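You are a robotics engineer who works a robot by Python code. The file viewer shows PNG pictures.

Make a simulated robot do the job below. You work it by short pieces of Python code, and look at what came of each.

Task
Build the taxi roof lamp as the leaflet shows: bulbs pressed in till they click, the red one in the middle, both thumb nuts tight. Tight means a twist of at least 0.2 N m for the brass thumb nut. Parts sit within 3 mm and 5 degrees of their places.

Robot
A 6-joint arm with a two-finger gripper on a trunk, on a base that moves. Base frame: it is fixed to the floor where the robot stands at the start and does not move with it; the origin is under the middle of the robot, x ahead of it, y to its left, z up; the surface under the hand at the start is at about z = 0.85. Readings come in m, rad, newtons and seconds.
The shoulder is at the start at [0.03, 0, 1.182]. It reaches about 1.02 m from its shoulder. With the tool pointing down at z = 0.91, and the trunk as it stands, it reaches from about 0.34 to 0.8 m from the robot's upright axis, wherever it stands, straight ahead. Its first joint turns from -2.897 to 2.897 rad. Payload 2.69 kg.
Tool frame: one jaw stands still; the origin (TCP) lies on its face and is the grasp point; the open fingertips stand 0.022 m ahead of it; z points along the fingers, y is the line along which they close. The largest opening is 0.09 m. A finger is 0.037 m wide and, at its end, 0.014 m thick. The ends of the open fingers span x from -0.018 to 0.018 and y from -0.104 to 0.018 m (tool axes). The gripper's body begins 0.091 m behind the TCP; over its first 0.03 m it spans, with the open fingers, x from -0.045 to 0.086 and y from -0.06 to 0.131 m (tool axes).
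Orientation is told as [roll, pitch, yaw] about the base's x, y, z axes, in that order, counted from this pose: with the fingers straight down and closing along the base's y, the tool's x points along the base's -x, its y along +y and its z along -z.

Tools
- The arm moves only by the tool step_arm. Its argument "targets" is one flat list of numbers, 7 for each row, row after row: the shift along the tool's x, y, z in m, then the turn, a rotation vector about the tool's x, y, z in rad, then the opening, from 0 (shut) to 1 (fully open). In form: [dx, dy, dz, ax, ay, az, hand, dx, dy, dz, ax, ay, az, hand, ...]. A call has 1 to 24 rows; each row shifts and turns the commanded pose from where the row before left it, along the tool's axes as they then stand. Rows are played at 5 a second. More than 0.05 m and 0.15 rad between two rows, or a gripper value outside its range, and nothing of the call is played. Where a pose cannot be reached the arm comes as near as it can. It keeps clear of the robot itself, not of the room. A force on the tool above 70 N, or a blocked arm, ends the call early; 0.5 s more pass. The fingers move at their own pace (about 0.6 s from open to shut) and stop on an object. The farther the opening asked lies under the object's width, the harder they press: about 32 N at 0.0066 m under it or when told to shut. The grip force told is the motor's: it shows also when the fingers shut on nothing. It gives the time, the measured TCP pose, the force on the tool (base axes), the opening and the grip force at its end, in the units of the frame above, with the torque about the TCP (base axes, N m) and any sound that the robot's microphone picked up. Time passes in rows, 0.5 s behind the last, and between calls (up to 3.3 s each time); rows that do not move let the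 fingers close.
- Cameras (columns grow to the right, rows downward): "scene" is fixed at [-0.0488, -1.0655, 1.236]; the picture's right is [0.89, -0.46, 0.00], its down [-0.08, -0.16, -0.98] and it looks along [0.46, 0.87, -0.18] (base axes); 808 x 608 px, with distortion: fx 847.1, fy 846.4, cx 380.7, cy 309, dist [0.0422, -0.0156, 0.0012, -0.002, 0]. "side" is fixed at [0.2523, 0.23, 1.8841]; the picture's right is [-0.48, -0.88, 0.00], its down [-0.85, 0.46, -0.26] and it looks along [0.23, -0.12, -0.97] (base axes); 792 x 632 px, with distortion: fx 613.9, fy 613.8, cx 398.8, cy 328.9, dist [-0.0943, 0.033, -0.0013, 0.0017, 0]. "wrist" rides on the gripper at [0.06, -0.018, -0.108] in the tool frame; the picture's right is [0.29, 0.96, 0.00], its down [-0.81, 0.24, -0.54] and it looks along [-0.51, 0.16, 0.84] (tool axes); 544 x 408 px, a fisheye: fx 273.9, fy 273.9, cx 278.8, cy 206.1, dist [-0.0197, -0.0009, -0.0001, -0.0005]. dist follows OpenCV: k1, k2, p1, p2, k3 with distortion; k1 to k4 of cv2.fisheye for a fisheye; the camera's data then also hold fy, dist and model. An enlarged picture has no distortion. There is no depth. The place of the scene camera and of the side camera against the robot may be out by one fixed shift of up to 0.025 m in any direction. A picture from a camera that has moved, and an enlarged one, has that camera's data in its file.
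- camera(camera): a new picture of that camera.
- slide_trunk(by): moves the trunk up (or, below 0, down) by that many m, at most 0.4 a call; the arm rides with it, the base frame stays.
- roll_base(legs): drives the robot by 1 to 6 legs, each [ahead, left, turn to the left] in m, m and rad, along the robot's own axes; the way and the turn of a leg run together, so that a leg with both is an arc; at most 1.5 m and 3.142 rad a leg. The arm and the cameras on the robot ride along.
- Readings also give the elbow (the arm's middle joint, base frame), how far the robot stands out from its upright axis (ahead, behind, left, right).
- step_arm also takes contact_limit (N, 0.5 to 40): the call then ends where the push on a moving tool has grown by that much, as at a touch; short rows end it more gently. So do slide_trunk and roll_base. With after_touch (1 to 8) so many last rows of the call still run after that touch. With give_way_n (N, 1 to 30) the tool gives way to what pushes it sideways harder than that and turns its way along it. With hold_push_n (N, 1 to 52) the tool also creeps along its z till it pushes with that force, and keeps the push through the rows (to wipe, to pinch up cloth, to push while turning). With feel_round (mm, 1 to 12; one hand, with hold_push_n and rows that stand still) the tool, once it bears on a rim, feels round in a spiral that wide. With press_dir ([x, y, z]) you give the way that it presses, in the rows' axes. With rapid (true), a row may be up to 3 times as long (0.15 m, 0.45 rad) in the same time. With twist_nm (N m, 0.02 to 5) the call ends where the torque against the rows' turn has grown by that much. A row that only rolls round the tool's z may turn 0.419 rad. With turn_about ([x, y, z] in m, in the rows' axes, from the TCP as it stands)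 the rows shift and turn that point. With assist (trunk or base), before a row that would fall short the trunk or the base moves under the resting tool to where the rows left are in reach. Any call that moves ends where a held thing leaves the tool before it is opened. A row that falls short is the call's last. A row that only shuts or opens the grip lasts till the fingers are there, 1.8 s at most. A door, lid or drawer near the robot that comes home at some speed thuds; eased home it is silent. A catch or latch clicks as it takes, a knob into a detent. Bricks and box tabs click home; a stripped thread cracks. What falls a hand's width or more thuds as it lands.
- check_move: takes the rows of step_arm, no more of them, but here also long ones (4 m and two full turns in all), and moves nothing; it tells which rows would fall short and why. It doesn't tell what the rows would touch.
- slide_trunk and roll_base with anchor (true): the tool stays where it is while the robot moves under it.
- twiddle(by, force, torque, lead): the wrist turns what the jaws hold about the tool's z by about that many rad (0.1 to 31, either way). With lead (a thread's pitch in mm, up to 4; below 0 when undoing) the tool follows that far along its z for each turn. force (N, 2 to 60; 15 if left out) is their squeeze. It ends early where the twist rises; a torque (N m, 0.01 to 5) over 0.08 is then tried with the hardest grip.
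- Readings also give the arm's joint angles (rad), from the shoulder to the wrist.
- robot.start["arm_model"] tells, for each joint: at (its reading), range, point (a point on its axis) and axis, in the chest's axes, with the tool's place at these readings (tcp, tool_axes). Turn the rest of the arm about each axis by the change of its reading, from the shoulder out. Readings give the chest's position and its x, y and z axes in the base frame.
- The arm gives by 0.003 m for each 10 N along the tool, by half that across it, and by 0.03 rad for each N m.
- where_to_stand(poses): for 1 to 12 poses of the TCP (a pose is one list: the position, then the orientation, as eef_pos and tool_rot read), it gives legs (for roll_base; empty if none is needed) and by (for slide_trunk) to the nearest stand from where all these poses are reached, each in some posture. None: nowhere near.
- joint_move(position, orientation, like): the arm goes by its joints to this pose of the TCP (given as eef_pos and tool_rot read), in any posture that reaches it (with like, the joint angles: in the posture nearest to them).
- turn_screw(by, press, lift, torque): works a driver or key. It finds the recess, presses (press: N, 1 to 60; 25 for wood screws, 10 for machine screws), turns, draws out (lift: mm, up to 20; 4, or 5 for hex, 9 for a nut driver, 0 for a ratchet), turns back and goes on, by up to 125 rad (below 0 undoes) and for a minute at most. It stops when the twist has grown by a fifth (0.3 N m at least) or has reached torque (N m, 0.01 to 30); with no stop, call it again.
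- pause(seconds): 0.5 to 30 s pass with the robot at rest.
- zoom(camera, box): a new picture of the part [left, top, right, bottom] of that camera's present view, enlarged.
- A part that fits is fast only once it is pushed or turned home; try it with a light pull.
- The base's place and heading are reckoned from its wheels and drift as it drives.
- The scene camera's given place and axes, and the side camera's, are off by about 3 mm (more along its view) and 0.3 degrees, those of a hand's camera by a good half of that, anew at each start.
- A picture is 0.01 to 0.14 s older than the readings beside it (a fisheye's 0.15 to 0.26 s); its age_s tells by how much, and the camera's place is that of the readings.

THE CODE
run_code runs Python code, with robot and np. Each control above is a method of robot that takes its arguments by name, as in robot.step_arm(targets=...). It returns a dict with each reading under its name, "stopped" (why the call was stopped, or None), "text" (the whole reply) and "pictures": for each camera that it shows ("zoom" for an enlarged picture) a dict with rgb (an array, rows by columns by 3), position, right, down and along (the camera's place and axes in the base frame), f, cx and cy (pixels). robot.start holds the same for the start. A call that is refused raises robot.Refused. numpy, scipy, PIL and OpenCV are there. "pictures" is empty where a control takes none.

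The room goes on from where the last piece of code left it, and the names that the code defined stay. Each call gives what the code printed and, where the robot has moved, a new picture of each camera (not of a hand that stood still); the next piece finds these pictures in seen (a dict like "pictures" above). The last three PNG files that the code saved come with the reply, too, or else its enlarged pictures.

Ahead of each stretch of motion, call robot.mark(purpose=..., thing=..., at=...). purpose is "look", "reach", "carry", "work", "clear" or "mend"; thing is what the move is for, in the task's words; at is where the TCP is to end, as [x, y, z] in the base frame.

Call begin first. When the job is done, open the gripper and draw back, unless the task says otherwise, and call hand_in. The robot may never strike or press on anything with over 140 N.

Request:
begin()

```text
The code runs in /workdir/runs/start0.
clock: 0.0
eef_pos: [0.5924, -0.1548, 1.1777]
tool_rot: [0.0, 0.001, 0.0]
ft_force: [0.5, 0.1, 0.3]
torque: [-0.02, 0.02, -0.02]
opening: 0.0901
grip_force: 0.0
joint angles: [0.267, 0.469, 0.0, 1.496, 0.0, 1.173, -0.267]
elbow: [0.2413, -0.0593, 1.5267]
trunk travel left (down, up): [-0.251, 0.289]
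robot x, y, heading: [-0.0011, -0.0024, -0.005]
stands out: [0.645, 0.27, 0.27, 0.27]
chest position: [0.0036, -0.0022, 1.181]
chest axes: [[1.0, 0.0, -0.0031], [0.0, 1.0, 0.0008], [0.0031, -0.0008, 1.0]]
at 0 s; pictures: scene, wrist, side
```

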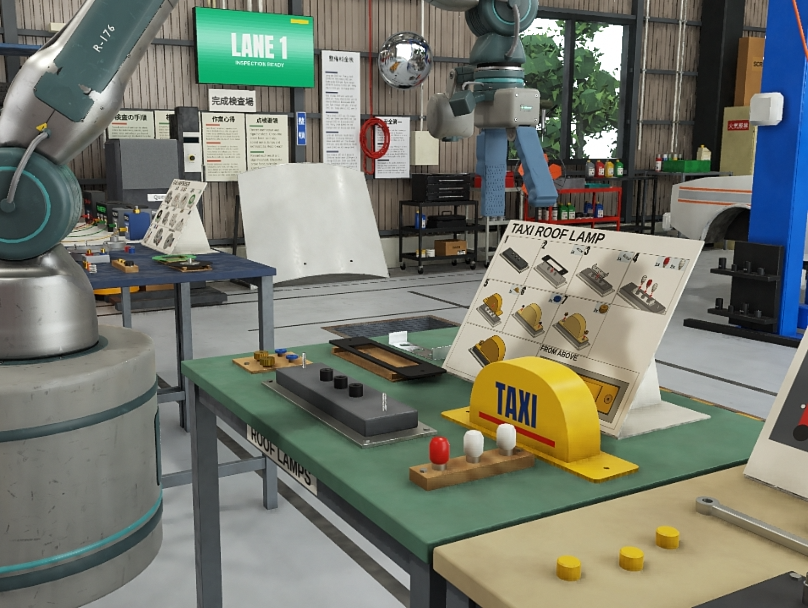

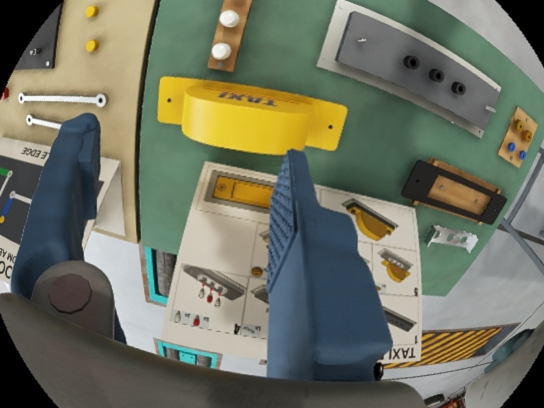

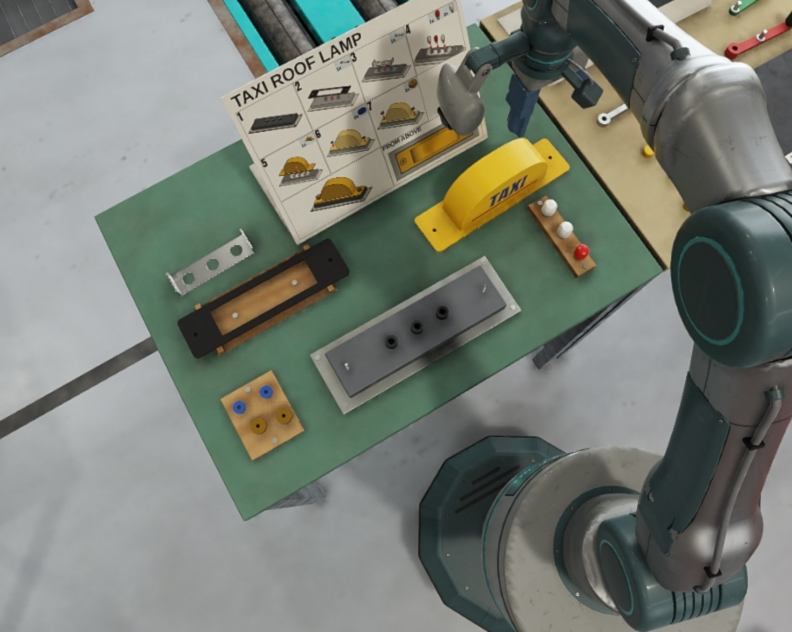

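```python
from PIL import Image
def sv(p,name):
    Image.fromarray(p['rgb']).save(name)
r=robot.zoom(camera='scene',box=[440,210,710,440])
print(r['text'])
z=r['pictures']['zoom']; print({k:(v if k!='rgb' else v.shape) for k,v in z.items()})
sv(z,'a.png')
r=robot.zoom(camera='side',box=[220,0,500,240])
sv(r['pictures']['zoom'],'b.png')
print(robot.start.keys())
print(robot.start['arm_model'])
```

```text
2.65 times; it has an f, cx and cy of its own
{'position': array([-0.0488, -1.0655,  1.236 ]), 'right': array([ 0.8862, -0.4633,  0.    ]), 'down': array([-0.0845, -0.1617, -0.9832]), 'along': array([ 0.4555,  0.8713, -0.1825]), 'f': 2244.3, 'cx': -109.2, 'cy': 262.3, 'age_s': 0.068, 'rgb': (609, 808, 3)}
dict_keys(['stopped', 'text', 'clock', 'eef_pos', 'tool_rot', 'ft_force', 'torque', 'opening', 'grip_force', 'joint angles', 'elbow', 'trunk travel left (down, up)', 'robot x, y, heading', 'stands out', 'chest position', 'chest axes', 'pictures', 'arm_model'])
{'at': [0.26756, 0.46984, 0.0, 1.49662, 0.00052, 1.17338, -0.26773], 'range': [[-2.86234, 2.86234], [-1.46608, 2.05949], [0.0, 0.0], [0.03491, 2.56563], [-2.86234, 2.86234], [-2.00713, 2.00713], [-3.00197, 3.00197]], 'point': [[0.0269, 0.0008, -0.1724], [0.0264, 0.0009, 0.0008], [0.0791, -0.0136, 0.1094], [0.2364, -0.0567, 0.3452], [0.3577, -0.09, 0.3359], [0.5846, -0.1522, 0.2386], [0.5849, -0.1522, 0.1686]], 'axis': [[0.0031, -0.0008, -1.0], [0.2644, 0.9644, 0.0001], [0.0, 0.0, 0.0], [0.2644, 0.9644, 0.0001], [0.8911, -0.2442, -0.3824], [0.2645, 0.9644, 0.0005], [0.0049, -0.0008, -1.0]], 'slides': [False, False, False, False, False, False, False], 'tcp': [0.5858, -0.1524, 0.0006], 'tool_axes': [[-1.0, -0.0001, -0.0049], [-0.0001, 1.0, -0.0008], [0.0049, -0.0008, -1.0]]}
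at 0 s; pictures: a.png, b.png
```

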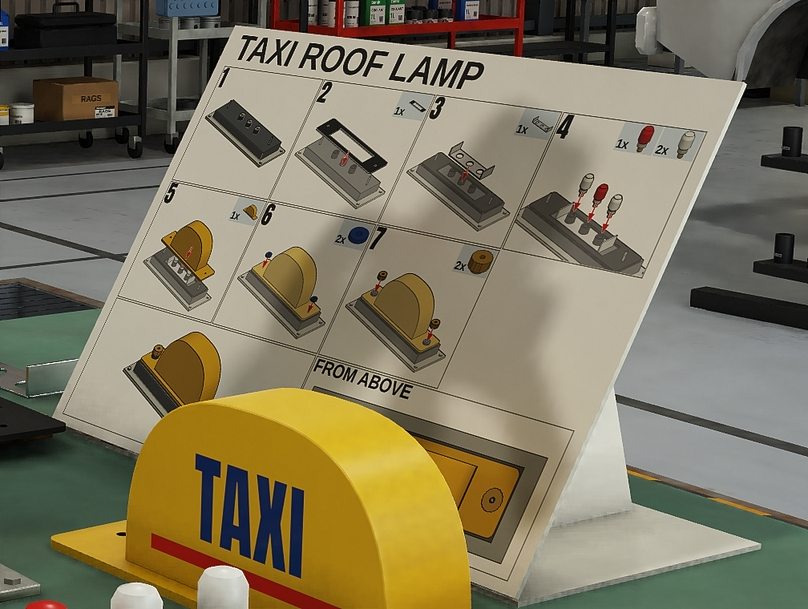

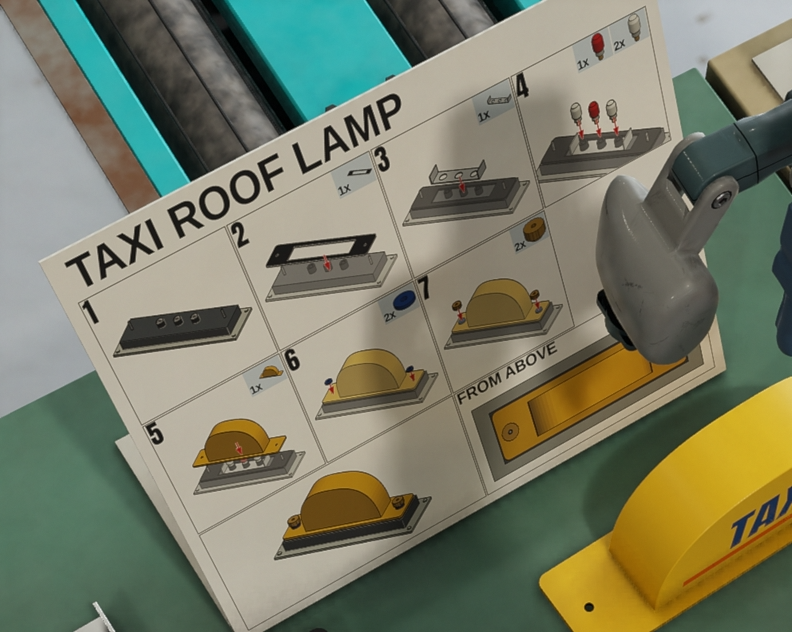

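```python
def zm(cam,box,name=None):
    r=robot.zoom(camera=cam,box=box)
    z=r['pictures']['zoom']
    if name: sv(z,name)
    return z
zm('scene',[495,230,625,310],'a.png')
zm('scene',[570,240,700,330],'b.png')
zm('side',[345,5,475,105],'c.png')
```

```text
at 0 s; pictures: a.png, b.png, c.png
```

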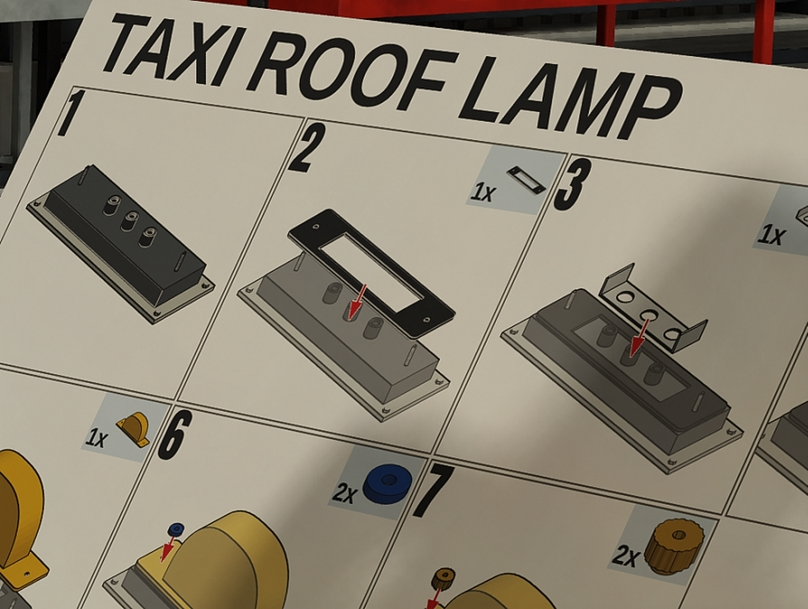

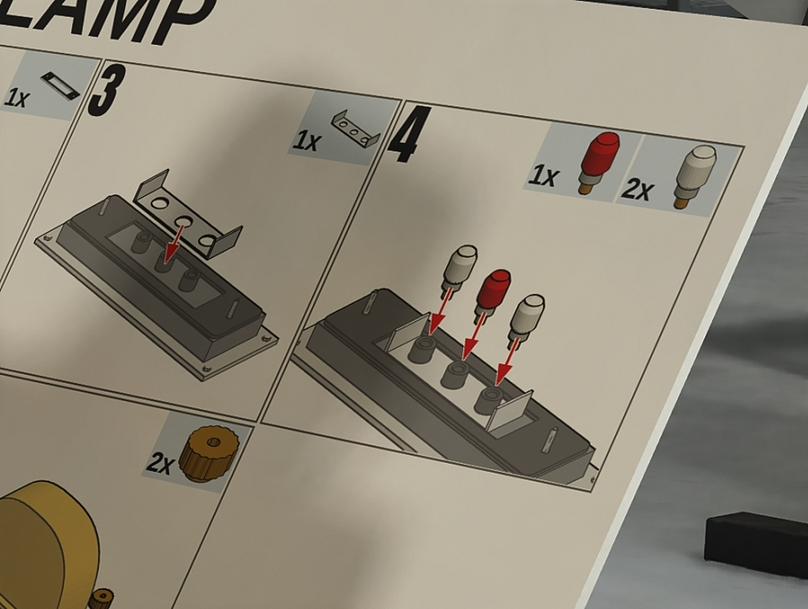

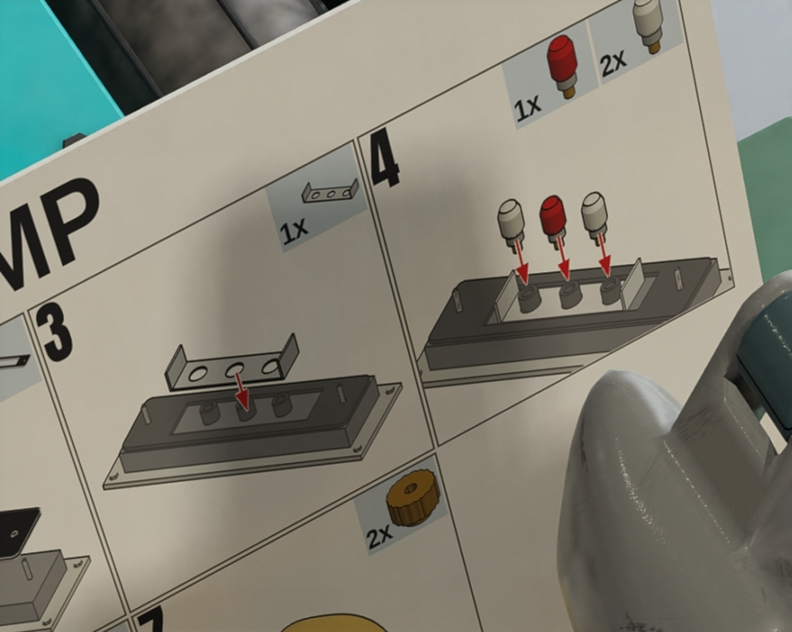

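```python
Z={}
Z['s1']=zm('side',[155,210,365,378],'a.png')
Z['s2']=zm('side',[300,245,530,425],'b.png')
Z['s3']=zm('side',[200,362,332,468],'c.png')
```

```text
at 0 s; pictures: a.png, b.png, c.png
```

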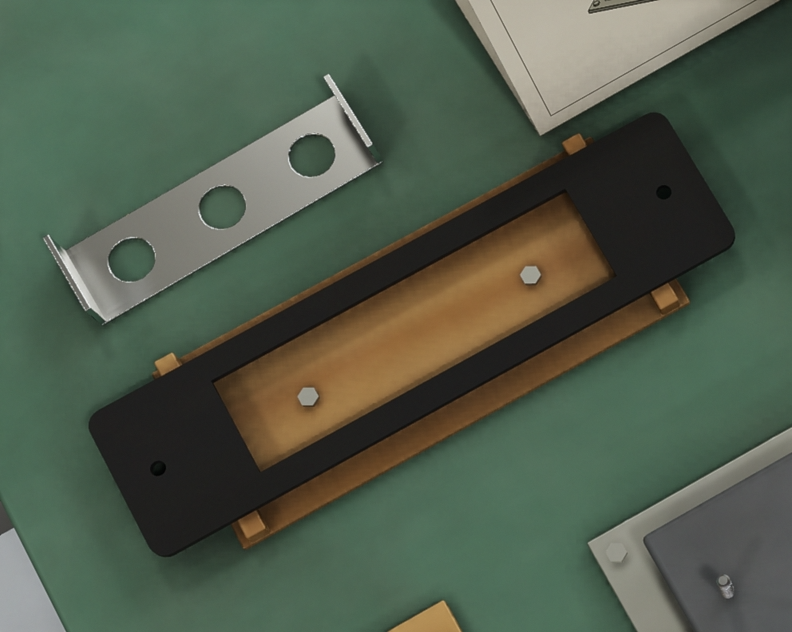

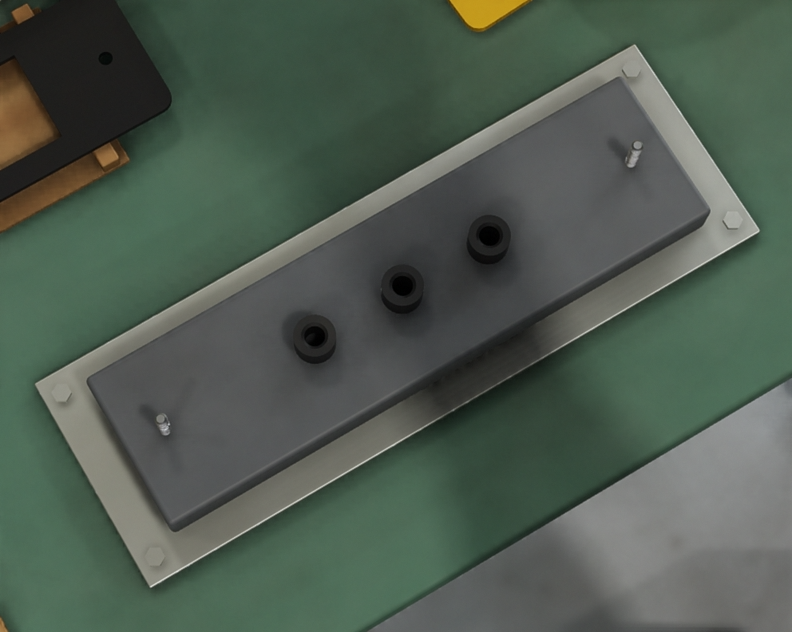

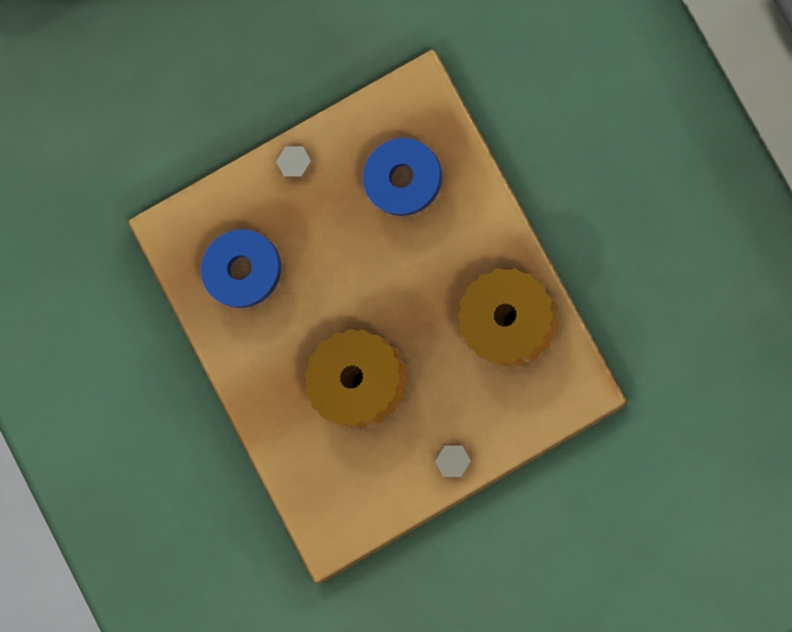

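```python
Z['c1']=zm('scene',[320,305,460,410],'a.png')
Z['c2']=zm('scene',[255,330,445,472],'b.png')
Z['c3']=zm('scene',[215,315,349,416],'c.png')
```

```text
at 0 s; pictures: a.png, b.png, c.png
```

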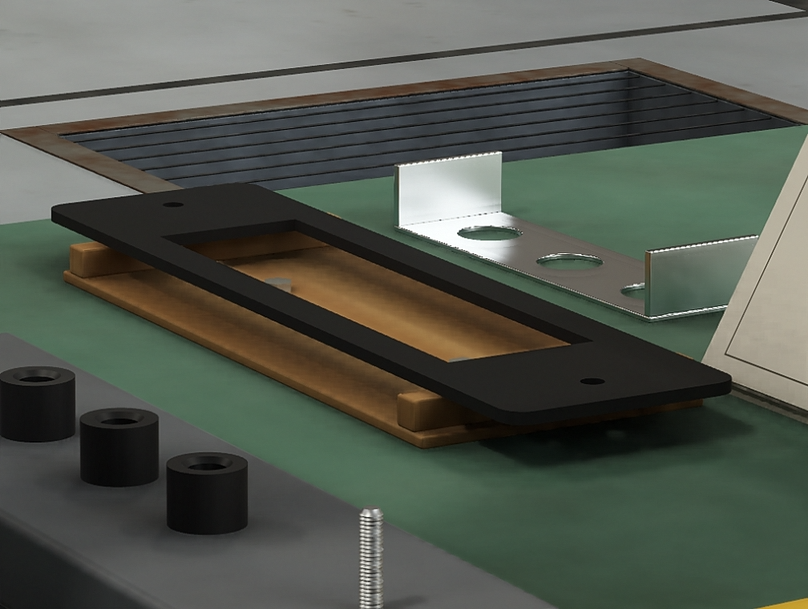

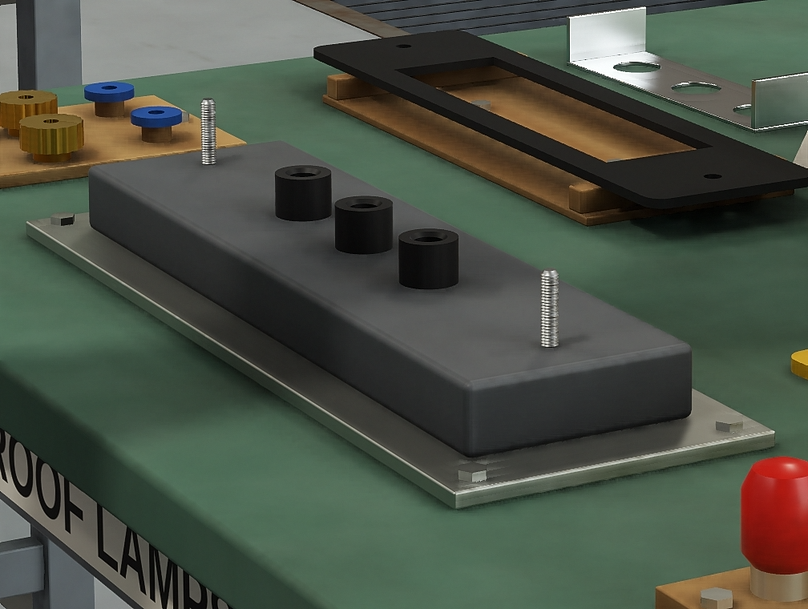

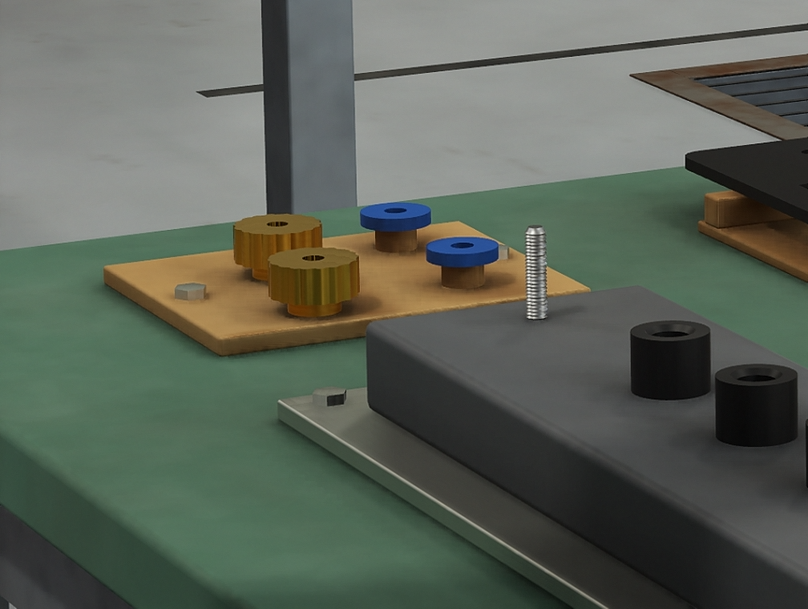

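```python
Z['s4']=zm('side',[405,120,605,280],'a.png')
Z['c4']=zm('scene',[400,345,650,533],'b.png')
Z['c5']=zm('scene',[402,400,537,502],'c.png')
```

```text
at 0 s; pictures: a.png, b.png, c.png
```

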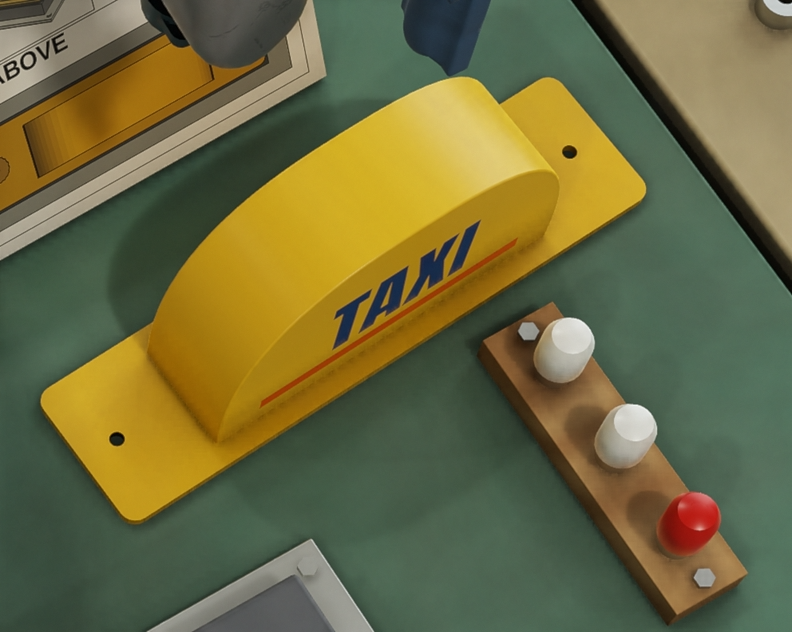

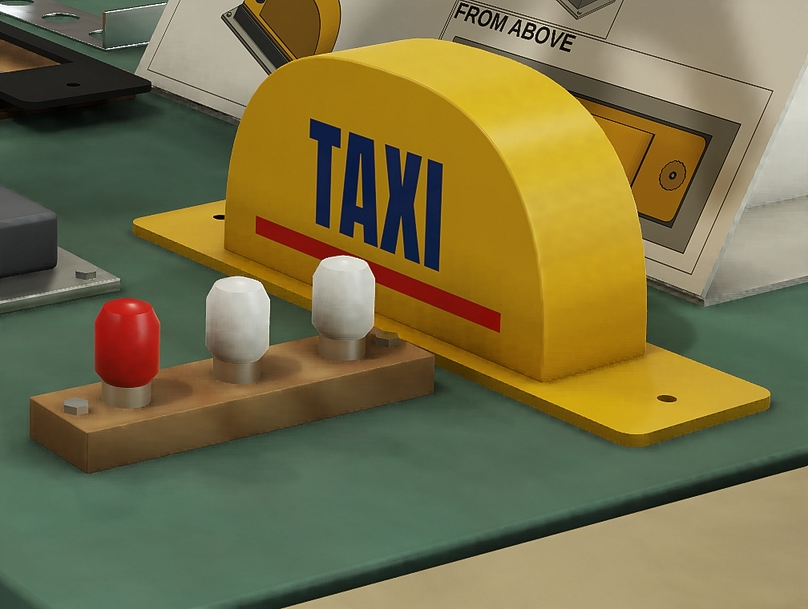

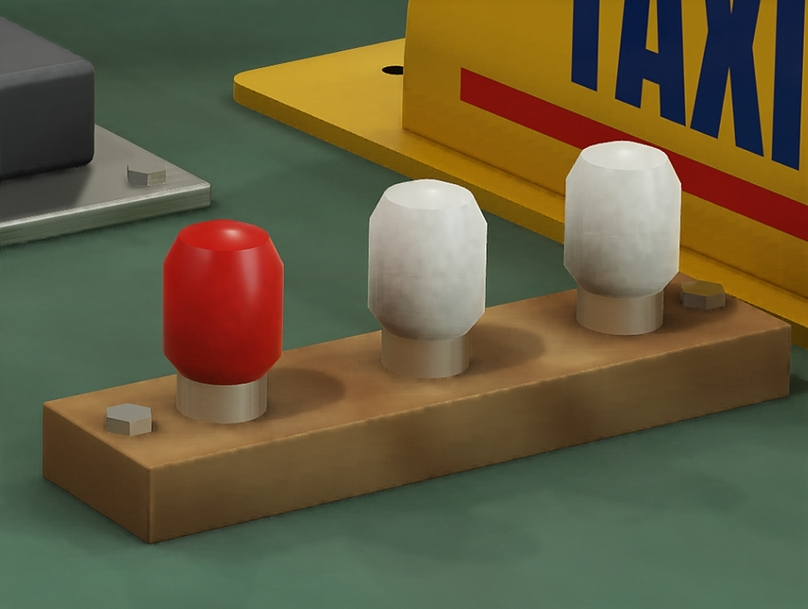

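```python
Z['c6']=zm('scene',[410,60,630,226],'a.png')
Z['s5']=zm('side',[270,85,430,215],'b.png')
Z['s6']=zm('side',[500,180,632,286],'c.png')
for k,v in robot.start['pictures'].items():
    print(k,{a:(b if a!='rgb' else b.shape) for a,b in v.items()})
```

```text
scene {'position': array([-0.0488, -1.0655,  1.236 ]), 'right': array([ 0.8862, -0.4633,  0.    ]), 'down': array([-0.0845, -0.1617, -0.9832]), 'along': array([ 0.4555,  0.8713, -0.1825]), 'f': 847.1, 'cx': 380.7, 'cy': 309.0, 'fy': 846.4, 'dist': array([ 0.0422, -0.0156,  0.0012, -0.002 ,  0.    ]), 'model': 'radial', 'age_s': 0.068, 'rgb': (608, 808, 3)}
wrist {'position': array([ 0.5349, -0.1736,  1.285 ]), 'right': array([-2.889e-01,  9.574e-01,  9.000e-04]), 'down': array([0.809 , 0.2436, 0.535 ]), 'along': array([ 0.5119,  0.1553, -0.8449]), 'f': 273.9, 'cx': 278.8, 'cy': 206.1, 'fy': 273.9, 'dist': array([-0.0197, -0.0009, -0.0001, -0.0005]), 'model': 'fisheye', 'age_s': 0.225, 'rgb': (408, 544, 3)}
side {'position': array([0.2523, 0.23  , 1.8841]), 'right': array([-0.4785, -0.8781,  0.    ]), 'down': array([-0.8486,  0.4624, -0.2571]), 'along': array([ 0.2258, -0.123 , -0.9664]), 'f': 613.9, 'cx': 398.8, 'cy': 328.9, 'fy': 613.8, 'dist': array([-0.0943,  0.033 , -0.0013,  0.0017,  0.    ]), 'model': 'radial', 'age_s': 0.077, 'rgb': (632, 792, 3)}
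at 0 s; pictures: a.png, b.png, c.png
```

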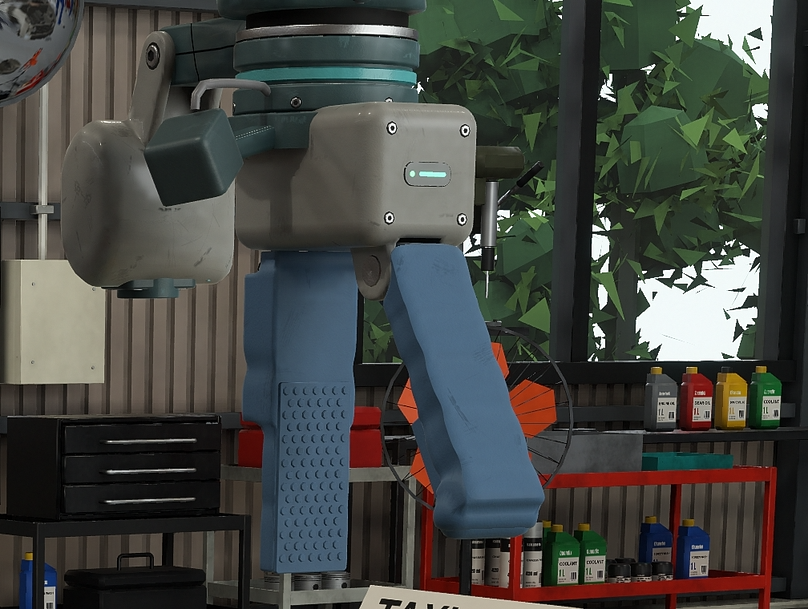

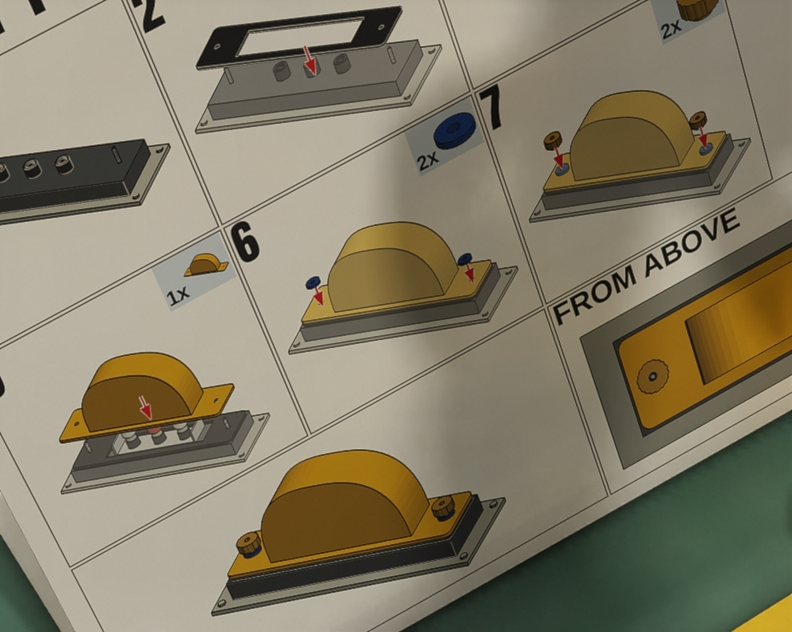

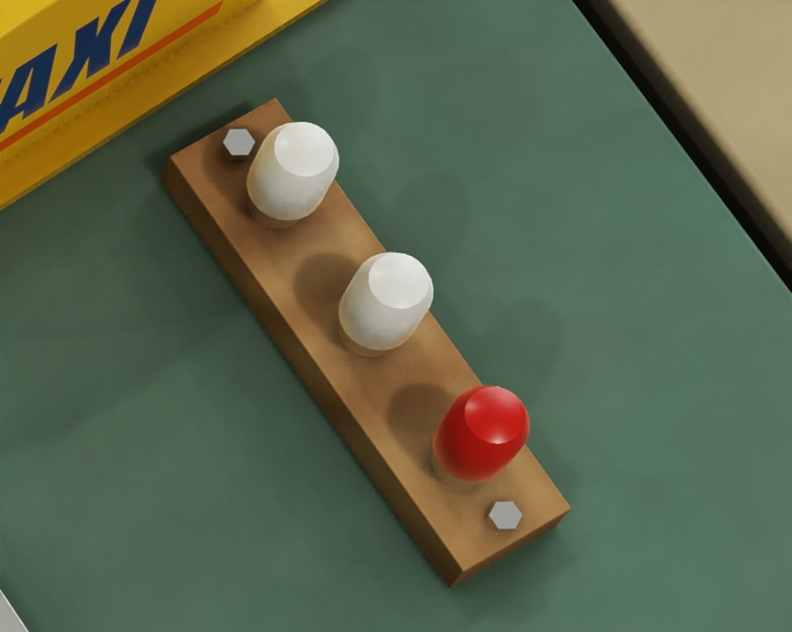

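```python
Z['w1']=zm('wrist',[310,0,510,150],'a.png')
Z['w2']=zm('wrist',[390,95,544,265],'b.png')
Z['w3']=zm('wrist',[150,0,360,158],'c.png')
for k in Z:
    print(k,{a:(b if a!='rgb' else b.shape) for a,b in Z[k].items()})
```

```text
s1 {'position': array([0.2523, 0.23  , 1.8841]), 'right': array([-0.4785, -0.8781,  0.    ]), 'down': array([-0.8486,  0.4624, -0.2571]), 'along': array([ 0.2258, -0.123 , -0.9664]), 'f': 2263.2, 'cx': 916.6, 'cy': 446.8, 'age_s': 0.077, 'rgb': (632, 792, 3)}
s2 {'position': array([0.2523, 0.23  , 1.8841]), 'right': array([-0.4785, -0.8781,  0.    ]), 'down': array([-0.8486,  0.4624, -0.2571]), 'along': array([ 0.2258, -0.123 , -0.9664]), 'f': 2100.8, 'cx': 340.3, 'cy': 294.6, 'age_s': 0.077, 'rgb': (632, 792, 3)}
s3 {'position': array([0.2523, 0.23  , 1.8841]), 'right': array([-0.4785, -0.8781,  0.    ]), 'down': array([-0.8486,  0.4624, -0.2571]), 'along': array([ 0.2258, -0.123 , -0.9664]), 'f': 3584.3, 'cx': 1181.7, 'cy': -194.0, 'age_s': 0.077, 'rgb': (632, 792, 3)}
c1 {'position': array([-0.0488, -1.0655,  1.236 ]), 'right': array([ 0.8862, -0.4633,  0.    ]), 'down': array([-0.0845, -0.1617, -0.9832]), 'along': array([ 0.4555,  0.8713, -0.1825]), 'f': 4889.4, 'cx': 350.1, 'cy': 24.7, 'age_s': 0.068, 'rgb': (609, 808, 3)}
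c2 {'position': array([-0.0488, -1.0655,  1.236 ]), 'right': array([ 0.8862, -0.4633,  0.    ]), 'down': array([-0.0845, -0.1617, -0.9832]), 'along': array([ 0.4555,  0.8713, -0.1825]), 'f': 3606.7, 'cx': 534.2, 'cy': -86.6, 'age_s': 0.068, 'rgb': (609, 808, 3)}
c3 {'position': array([-0.0488, -1.0655,  1.236 ]), 'right': array([ 0.8862, -0.4633,  0.    ]), 'down': array([-0.0845, -0.1617, -0.9832]), 'along': array([ 0.4555,  0.8713, -0.1825]), 'f': 5113.5, 'cx': 998.1, 'cy': -36.3, 'age_s': 0.068, 'rgb': (609, 808, 3)}
s4 {'position': array([0.2523, 0.23  , 1.8841]), 'right': array([-0.4785, -0.8781,  0.    ]), 'down': array([-0.8486,  0.4624, -0.2571]), 'along': array([ 0.2258, -0.123 , -0.9664]), 'f': 2370.2, 'cx': -20.9, 'cy': 821.2, 'age_s': 0.077, 'rgb': (632, 792, 3)}
c4 {'position': array([-0.0488, -1.0655,  1.236 ]), 'right': array([ 0.8862, -0.4633,  0.    ]), 'down': array([-0.0845, -0.1617, -0.9832]), 'along': array([ 0.4555,  0.8713, -0.1825]), 'f': 2745.0, 'cx': -62.7, 'cy': -115.4, 'age_s': 0.068, 'rgb': (609, 808, 3)}
c5 {'position': array([-0.0488, -1.0655,  1.236 ]), 'right': array([ 0.8862, -0.4633,  0.    ]), 'down': array([-0.0845, -0.1617, -0.9832]), 'along': array([ 0.4555,  0.8713, -0.1825]), 'f': 5071.1, 'cx': -127.6, 'cy': -544.1, 'age_s': 0.068, 'rgb': (609, 808, 3)}
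c6 {'position': array([-0.0488, -1.0655,  1.236 ]), 'right': array([ 0.8862, -0.4633,  0.    ]), 'down': array([-0.0845, -0.1617, -0.9832]), 'along': array([ 0.4555,  0.8713, -0.1825]), 'f': 3115.5, 'cx': -107.5, 'cy': 914.2, 'age_s': 0.068, 'rgb': (609, 808, 3)}
s5 {'position': array([0.2523, 0.23  , 1.8841]), 'right': array([-0.4785, -0.8781,  0.    ]), 'down': array([-0.8486,  0.4624, -0.2571]), 'along': array([ 0.2258, -0.123 , -0.9664]), 'f': 2896.7, 'cx': 631.6, 'cy': 1171.2, 'age_s': 0.077, 'rgb': (632, 792, 3)}
s6 {'position': array([0.2523, 0.23  , 1.8841]), 'right': array([-0.4785, -0.8781,  0.    ]), 'down': array([-0.8486,  0.4624, -0.2571]), 'along': array([ 0.2258, -0.123 , -0.9664]), 'f': 3587.2, 'cx': -592.3, 'cy': 883.6, 'age_s': 0.077, 'rgb': (632, 792, 3)}
w1 {'position': array([ 0.5349, -0.1736,  1.285 ]), 'right': array([-2.889e-01,  9.574e-01,  9.000e-04]), 'down': array([0.809 , 0.2436, 0.535 ]), 'along': array([ 0.5119,  0.1553, -0.8449]), 'f': 268.1, 'cx': -31.3, 'cy': 574.9, 'age_s': 0.225, 'rgb': (544, 544, 3)}
w2 {'position': array([ 0.5349, -0.1736,  1.285 ]), 'right': array([-2.889e-01,  9.574e-01,  9.000e-04]), 'down': array([0.809 , 0.2436, 0.535 ]), 'along': array([ 0.5119,  0.1553, -0.8449]), 'f': 425.2, 'cx': -184.2, 'cy': 350.3, 'age_s': 0.225, 'rgb': (544, 544, 3)}
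w3 {'position': array([ 0.5349, -0.1736,  1.285 ]), 'right': array([-2.889e-01,  9.574e-01,  9.000e-04]), 'down': array([0.809 , 0.2436, 0.535 ]), 'along': array([ 0.5119,  0.1553, -0.8449]), 'f': 511.3, 'cx': 343.1, 'cy': 592.0, 'age_s': 0.225, 'rgb': (544, 544, 3)}
at 0 s; pictures: a.png, b.png, c.png
```

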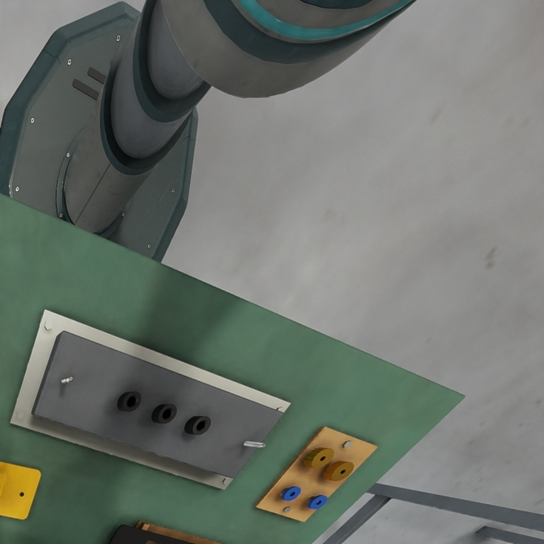

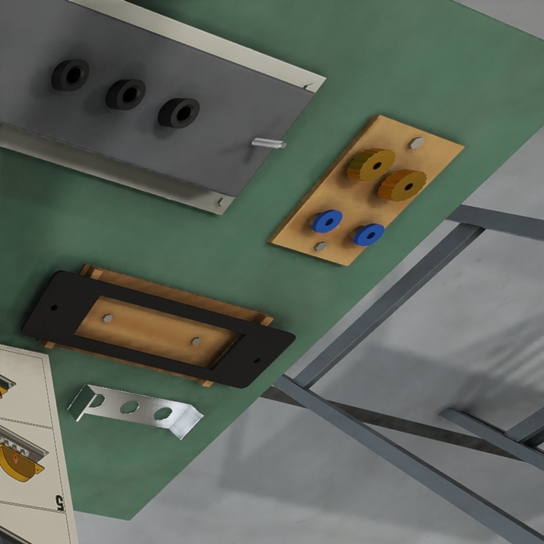

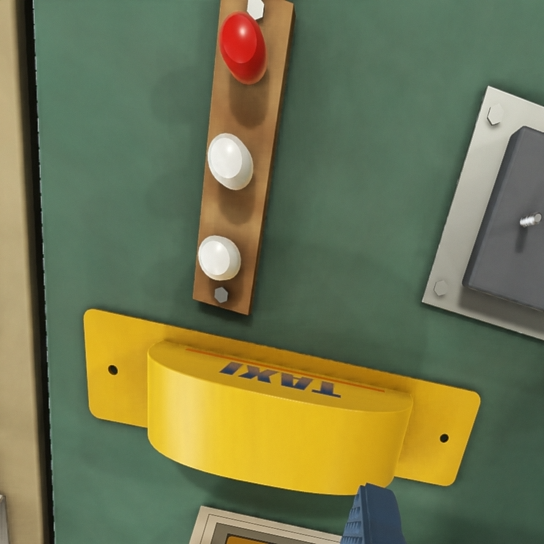

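```python
import cv2
from scipy.spatial.transform import Rotation as Rot
from scipy.optimize import least_squares
np.set_printoptions(precision=4,suppress=True,linewidth=160)
def Rc(p):
    M=np.array([p['right'],p['down'],p['along']],float)
    u,s,vt=np.linalg.svd(M); return u@vt
def ray(p,u,v):
    if 'dist' in p:
        K=np.array([[p['f'],0,p['cx']],[0,p['fy'],p['cy']],[0,0,1]])
        pt=np.array([[[u,v]]],float)
        if p['model']=='fisheye': q=cv2.fisheye.undistortPoints(pt,K,np.array(p['dist']))[0,0]
        else: q=cv2.undistortPoints(pt,K,np.array(p['dist']))[0,0]
        d=np.array([q[0],q[1],1])
    else: d=np.array([(u-p['cx'])/p['f'],(v-p['cy'])/p['f'],1])
    d=Rc(p).T@d
    return np.array(p['position'],float),d/np.linalg.norm(d)
def proj(p,P):
    P=np.atleast_2d(np.array(P,float)); c=(P-p['position'])@Rc(p).T
    if 'dist' in p:
        K=np.array([[p['f'],0,p['cx']],[0,p['fy'],p['cy']],[0,0,1]])
        if p['model']=='fisheye': q=cv2.fisheye.projectPoints(c[None],np.zeros(3),np.zeros(3),K,np.array(p['dist']))[0][0]
        else: q=cv2.projectPoints(c,np.zeros(3),np.zeros(3),K,np.array(p['dist']))[0][:,0]
    else: q=np.c_[c[:,0]/c[:,2]*p['f']+p['cx'],c[:,1]/c[:,2]*p['f']+p['cy']]
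    return q[0] if len(q)==1 else q
def tri(rs):
    A=np.zeros((3,3));b=np.zeros(3)
    for o,d in rs:
        M=np.eye(3)-np.outer(d,d);A+=M;b+=M@o
    P=np.linalg.solve(A,b)
    return P,[np.linalg.norm(np.cross(P-o,d)) for o,d in rs]
def onz(p,u,v,z):
    o,d=ray(p,u,v); return o+d*(z-o[2])/d[2]
obs={
'studL':[('s2',162,419),('c2',208,100),('w2',284,145)],
'studR':[('s2',637,146),('c2',549,272),('w3',523,222)],
'sockL':[('s2',314,335),('c2',303,172),('w2',184,113)],
'sockM':[('s2',402,285),('c2',364,203),('w2',130,94)],
'sockR':[('s2',490,234),('c2',429,236),('w2',73,75)],
'gasL':[('s1',158,468),('c1',173,204),('w2',257,360)],
'gasR':[('s1',663,192),('c1',593,381),('w2',54,308)],
'domeL':[('s4',117,438),('c5',395,70),('w3',444,438)],
'domeR':[('s4',570,152),('c4',667,398),('w3',113,370)],
'nut1':[('s3',351,377),('c3',277,224),('w2',408,187)],
'nut2':[('s3',505,315),('c3',313,257),('w2',377,166)],
'wash1':[('s3',239,267),('c3',396,210),('w2',371,235)],
'wash2':[('s3',401,175),('c3',462,245),('w2',329,222)],
'refL':[('s1',131,259),('c1',490,232),('w2',163,414)],
'refM':[('s1',222,206),('c1',569,261),('w2',130,407)],
'red':[('s6',492,414),('c5',224,235),('w3',239,39)],
'wh1':[('s6',397,279),('c5',428,194),('w3',228,158)],
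'wh2':[('s6',303,149),('c5',624,155),('w3',217,258)],
}
PT={}
for k,o in obs.items():
    P,e=tri([ray(Z[a],u,v) for a,u,v in o[:2]]); PT[k]=P
    a,u,v=o[2]
    print(k,P,np.array(e),onz(Z[a],u,v,P[2])-P)
```

```text
studL [0.4702 0.208  0.9072] [0.0029 0.0029] [-0.0028 -0.0074  0.    ]
studR [ 0.4798 -0.0598  0.9053] [0.0024 0.0024] [ 0.0011 -0.0164  0.    ]
sockL [0.4737 0.1243 0.8972] [0.0026 0.0026] [-0.0032 -0.01    0.    ]
sockM [0.4754 0.0746 0.897 ] [0.0027 0.0027] [-0.0034 -0.0101  0.    ]
sockR [0.4771 0.0243 0.897 ] [0.0024 0.0024] [-0.003 -0.01   0.   ]
gasL [0.652  0.413  0.8691] [0.0034 0.0034] [-0.0018 -0.0094  0.    ]
gasR [0.6621 0.1455 0.8673] [0.0031 0.0031] [-0.0017 -0.0086  0.    ]
domeL [ 0.6277 -0.0483  0.8539] [0.0022 0.0022] [-0.0023 -0.0092  0.    ]
domeR [ 0.6534 -0.3164  0.8531] [0.0021 0.0021] [-0.002 -0.01   0.   ]
nut1 [0.4574 0.384  0.8728] [0.0029 0.0029] [-0.0016 -0.0094  0.    ]
nut2 [0.4524 0.3385 0.8729] [0.003 0.003] [-0.0018 -0.0089  0.    ]
wash1 [0.5016 0.3991 0.869 ] [0.0031 0.0031] [-0.0024 -0.0093  0.    ]
wash2 [0.5033 0.3476 0.8687] [0.003 0.003] [-0.0019 -0.0088  0.    ]
refL [0.7606 0.3852 0.853 ] [0.0038 0.0038] [-0.0011 -0.0083  0.    ]
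refM [0.7642 0.3357 0.8527] [0.0033 0.0033] [-0.002  -0.0086  0.    ]
red [ 0.457  -0.245   0.8995] [0.0019 0.0019] [-0.0044 -0.0107  0.    ]
wh1 [ 0.5065 -0.2435  0.8998] [0.0018 0.0018] [-0.0041 -0.0092  0.    ]
wh2 [ 0.556  -0.2419  0.8998] [0.0021 0.0021] [-0.0035 -0.0091  0.    ]
at 0 s; pictures: none, as the robot has not moved
```

```python
Z['c7']=zm('scene',[450,115,585,217],'a.png')
Z['w4']=zm('wrist',[0,90,330,340],'b.png')
Z['s7']=zm('side',[455,40,587,146],'c.png')
```

```text
at 0 s; pictures: a.png, b.png, c.png
```

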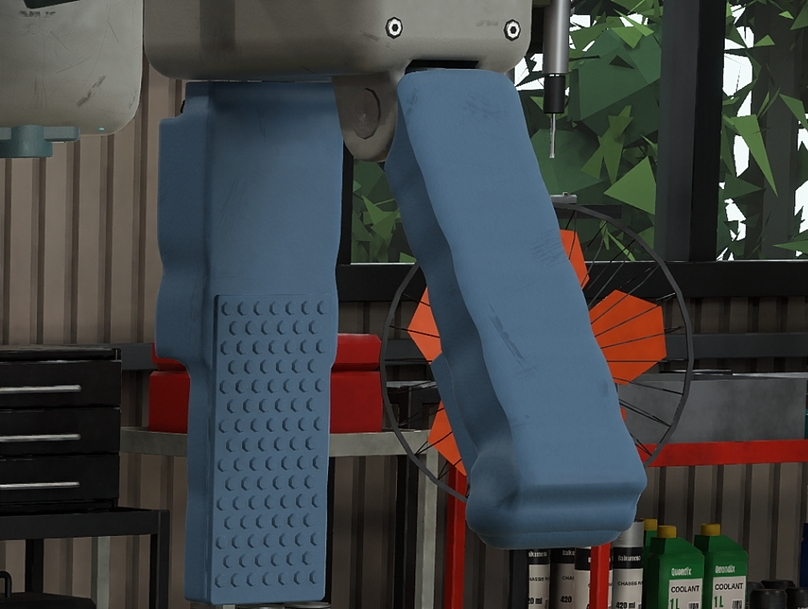

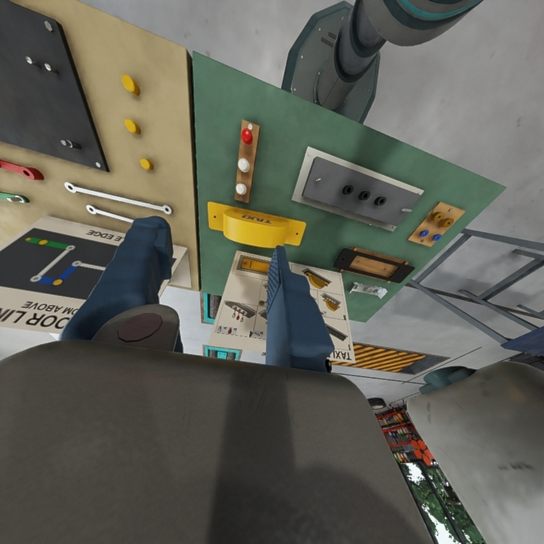

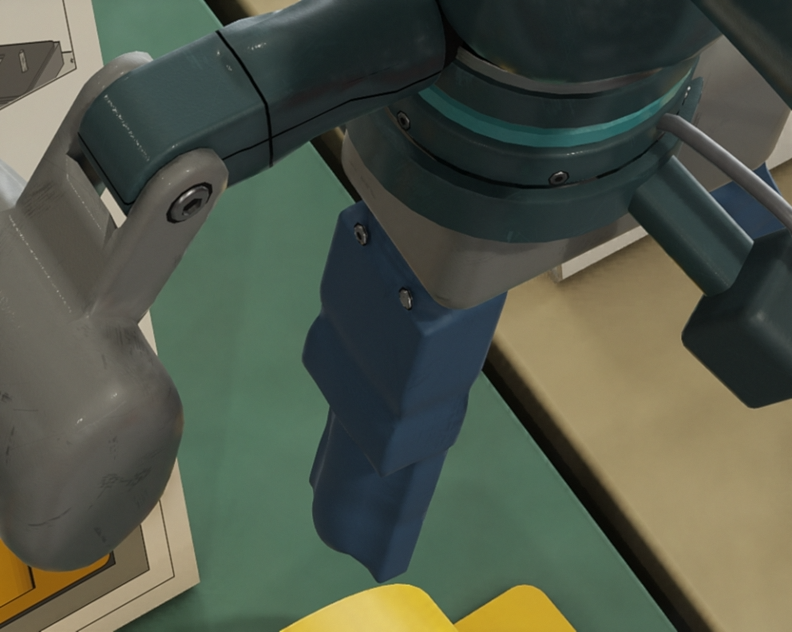

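```python
from PIL import ImageDraw
RAW=dict(robot.start['pictures'])
def zat(cam,P,zoomf=6,raw=None):
    p=raw or RAW[cam]
    u,v=proj(p,P); H,W=p['rgb'].shape[:2]
    w=W/zoomf;h=H/zoomf
    if cam=='wrist': w=h=W/zoomf
    l=min(max(u-w/2,0),W-w);t=min(max(v-h/2,0),H-h)
    return zm(cam,[int(round(l)),int(round(t)),int(round(l+w)),int(round(t+h))])
def crop(p,c,half=40,sc=3):
    u,v=int(round(c[0])),int(round(c[1]))
    im=Image.fromarray(p['rgb']).crop((u-half,v-half,u+half,v+half)).resize((2*half*sc,2*half*sc),Image.BICUBIC)
    return im,(u-half,v-half)
def sheet(items,name,half=32,sc=3,cols=6,gain=1.0):
    S=2*half*sc; rows=(len(items)+cols-1)//cols
    out=Image.new('RGB',(S*cols,S*rows))
    for i,(lab,p,c) in enumerate(items):
        im,(u0,v0)=crop(p,c,half,sc)
        a=np.array(im).astype(float)/255; im=Image.fromarray((np.clip(a**(1/gain),0,1)*255).astype(np.uint8))
        d=ImageDraw.Draw(im); x=(c[0]-u0+.5)*sc-.5;y=(c[1]-v0+.5)*sc-.5
        d.line([x-5,y,x+5,y],fill=(255,0,255));d.line([x,y-5,x,y+5],fill=(255,0,255))
        d.text((2,2),lab,fill=(0,255,255))
        out.paste(im,((i%cols)*S,(i//cols)*S))
    out.save(name)
HZ={}
for j,cam in enumerate(['side','scene','wrist']):
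    items=[]
    for k,o in obs.items():
        a,u,v=o[j]
        O,d=ray(Z[a],u,v); P=O+d*np.linalg.norm(PT[k]-O)
        p=zat(cam,P,6 if cam!='wrist' else 8); c=proj(p,P)
        HZ[cam,k]=[p,c]; items.append((k,p,c))
    sheet(items,'abc'[j]+'.png',half=48,sc=2,gain=1.5)
```

```text
at 0 s; pictures: a.png, b.png, c.png
```

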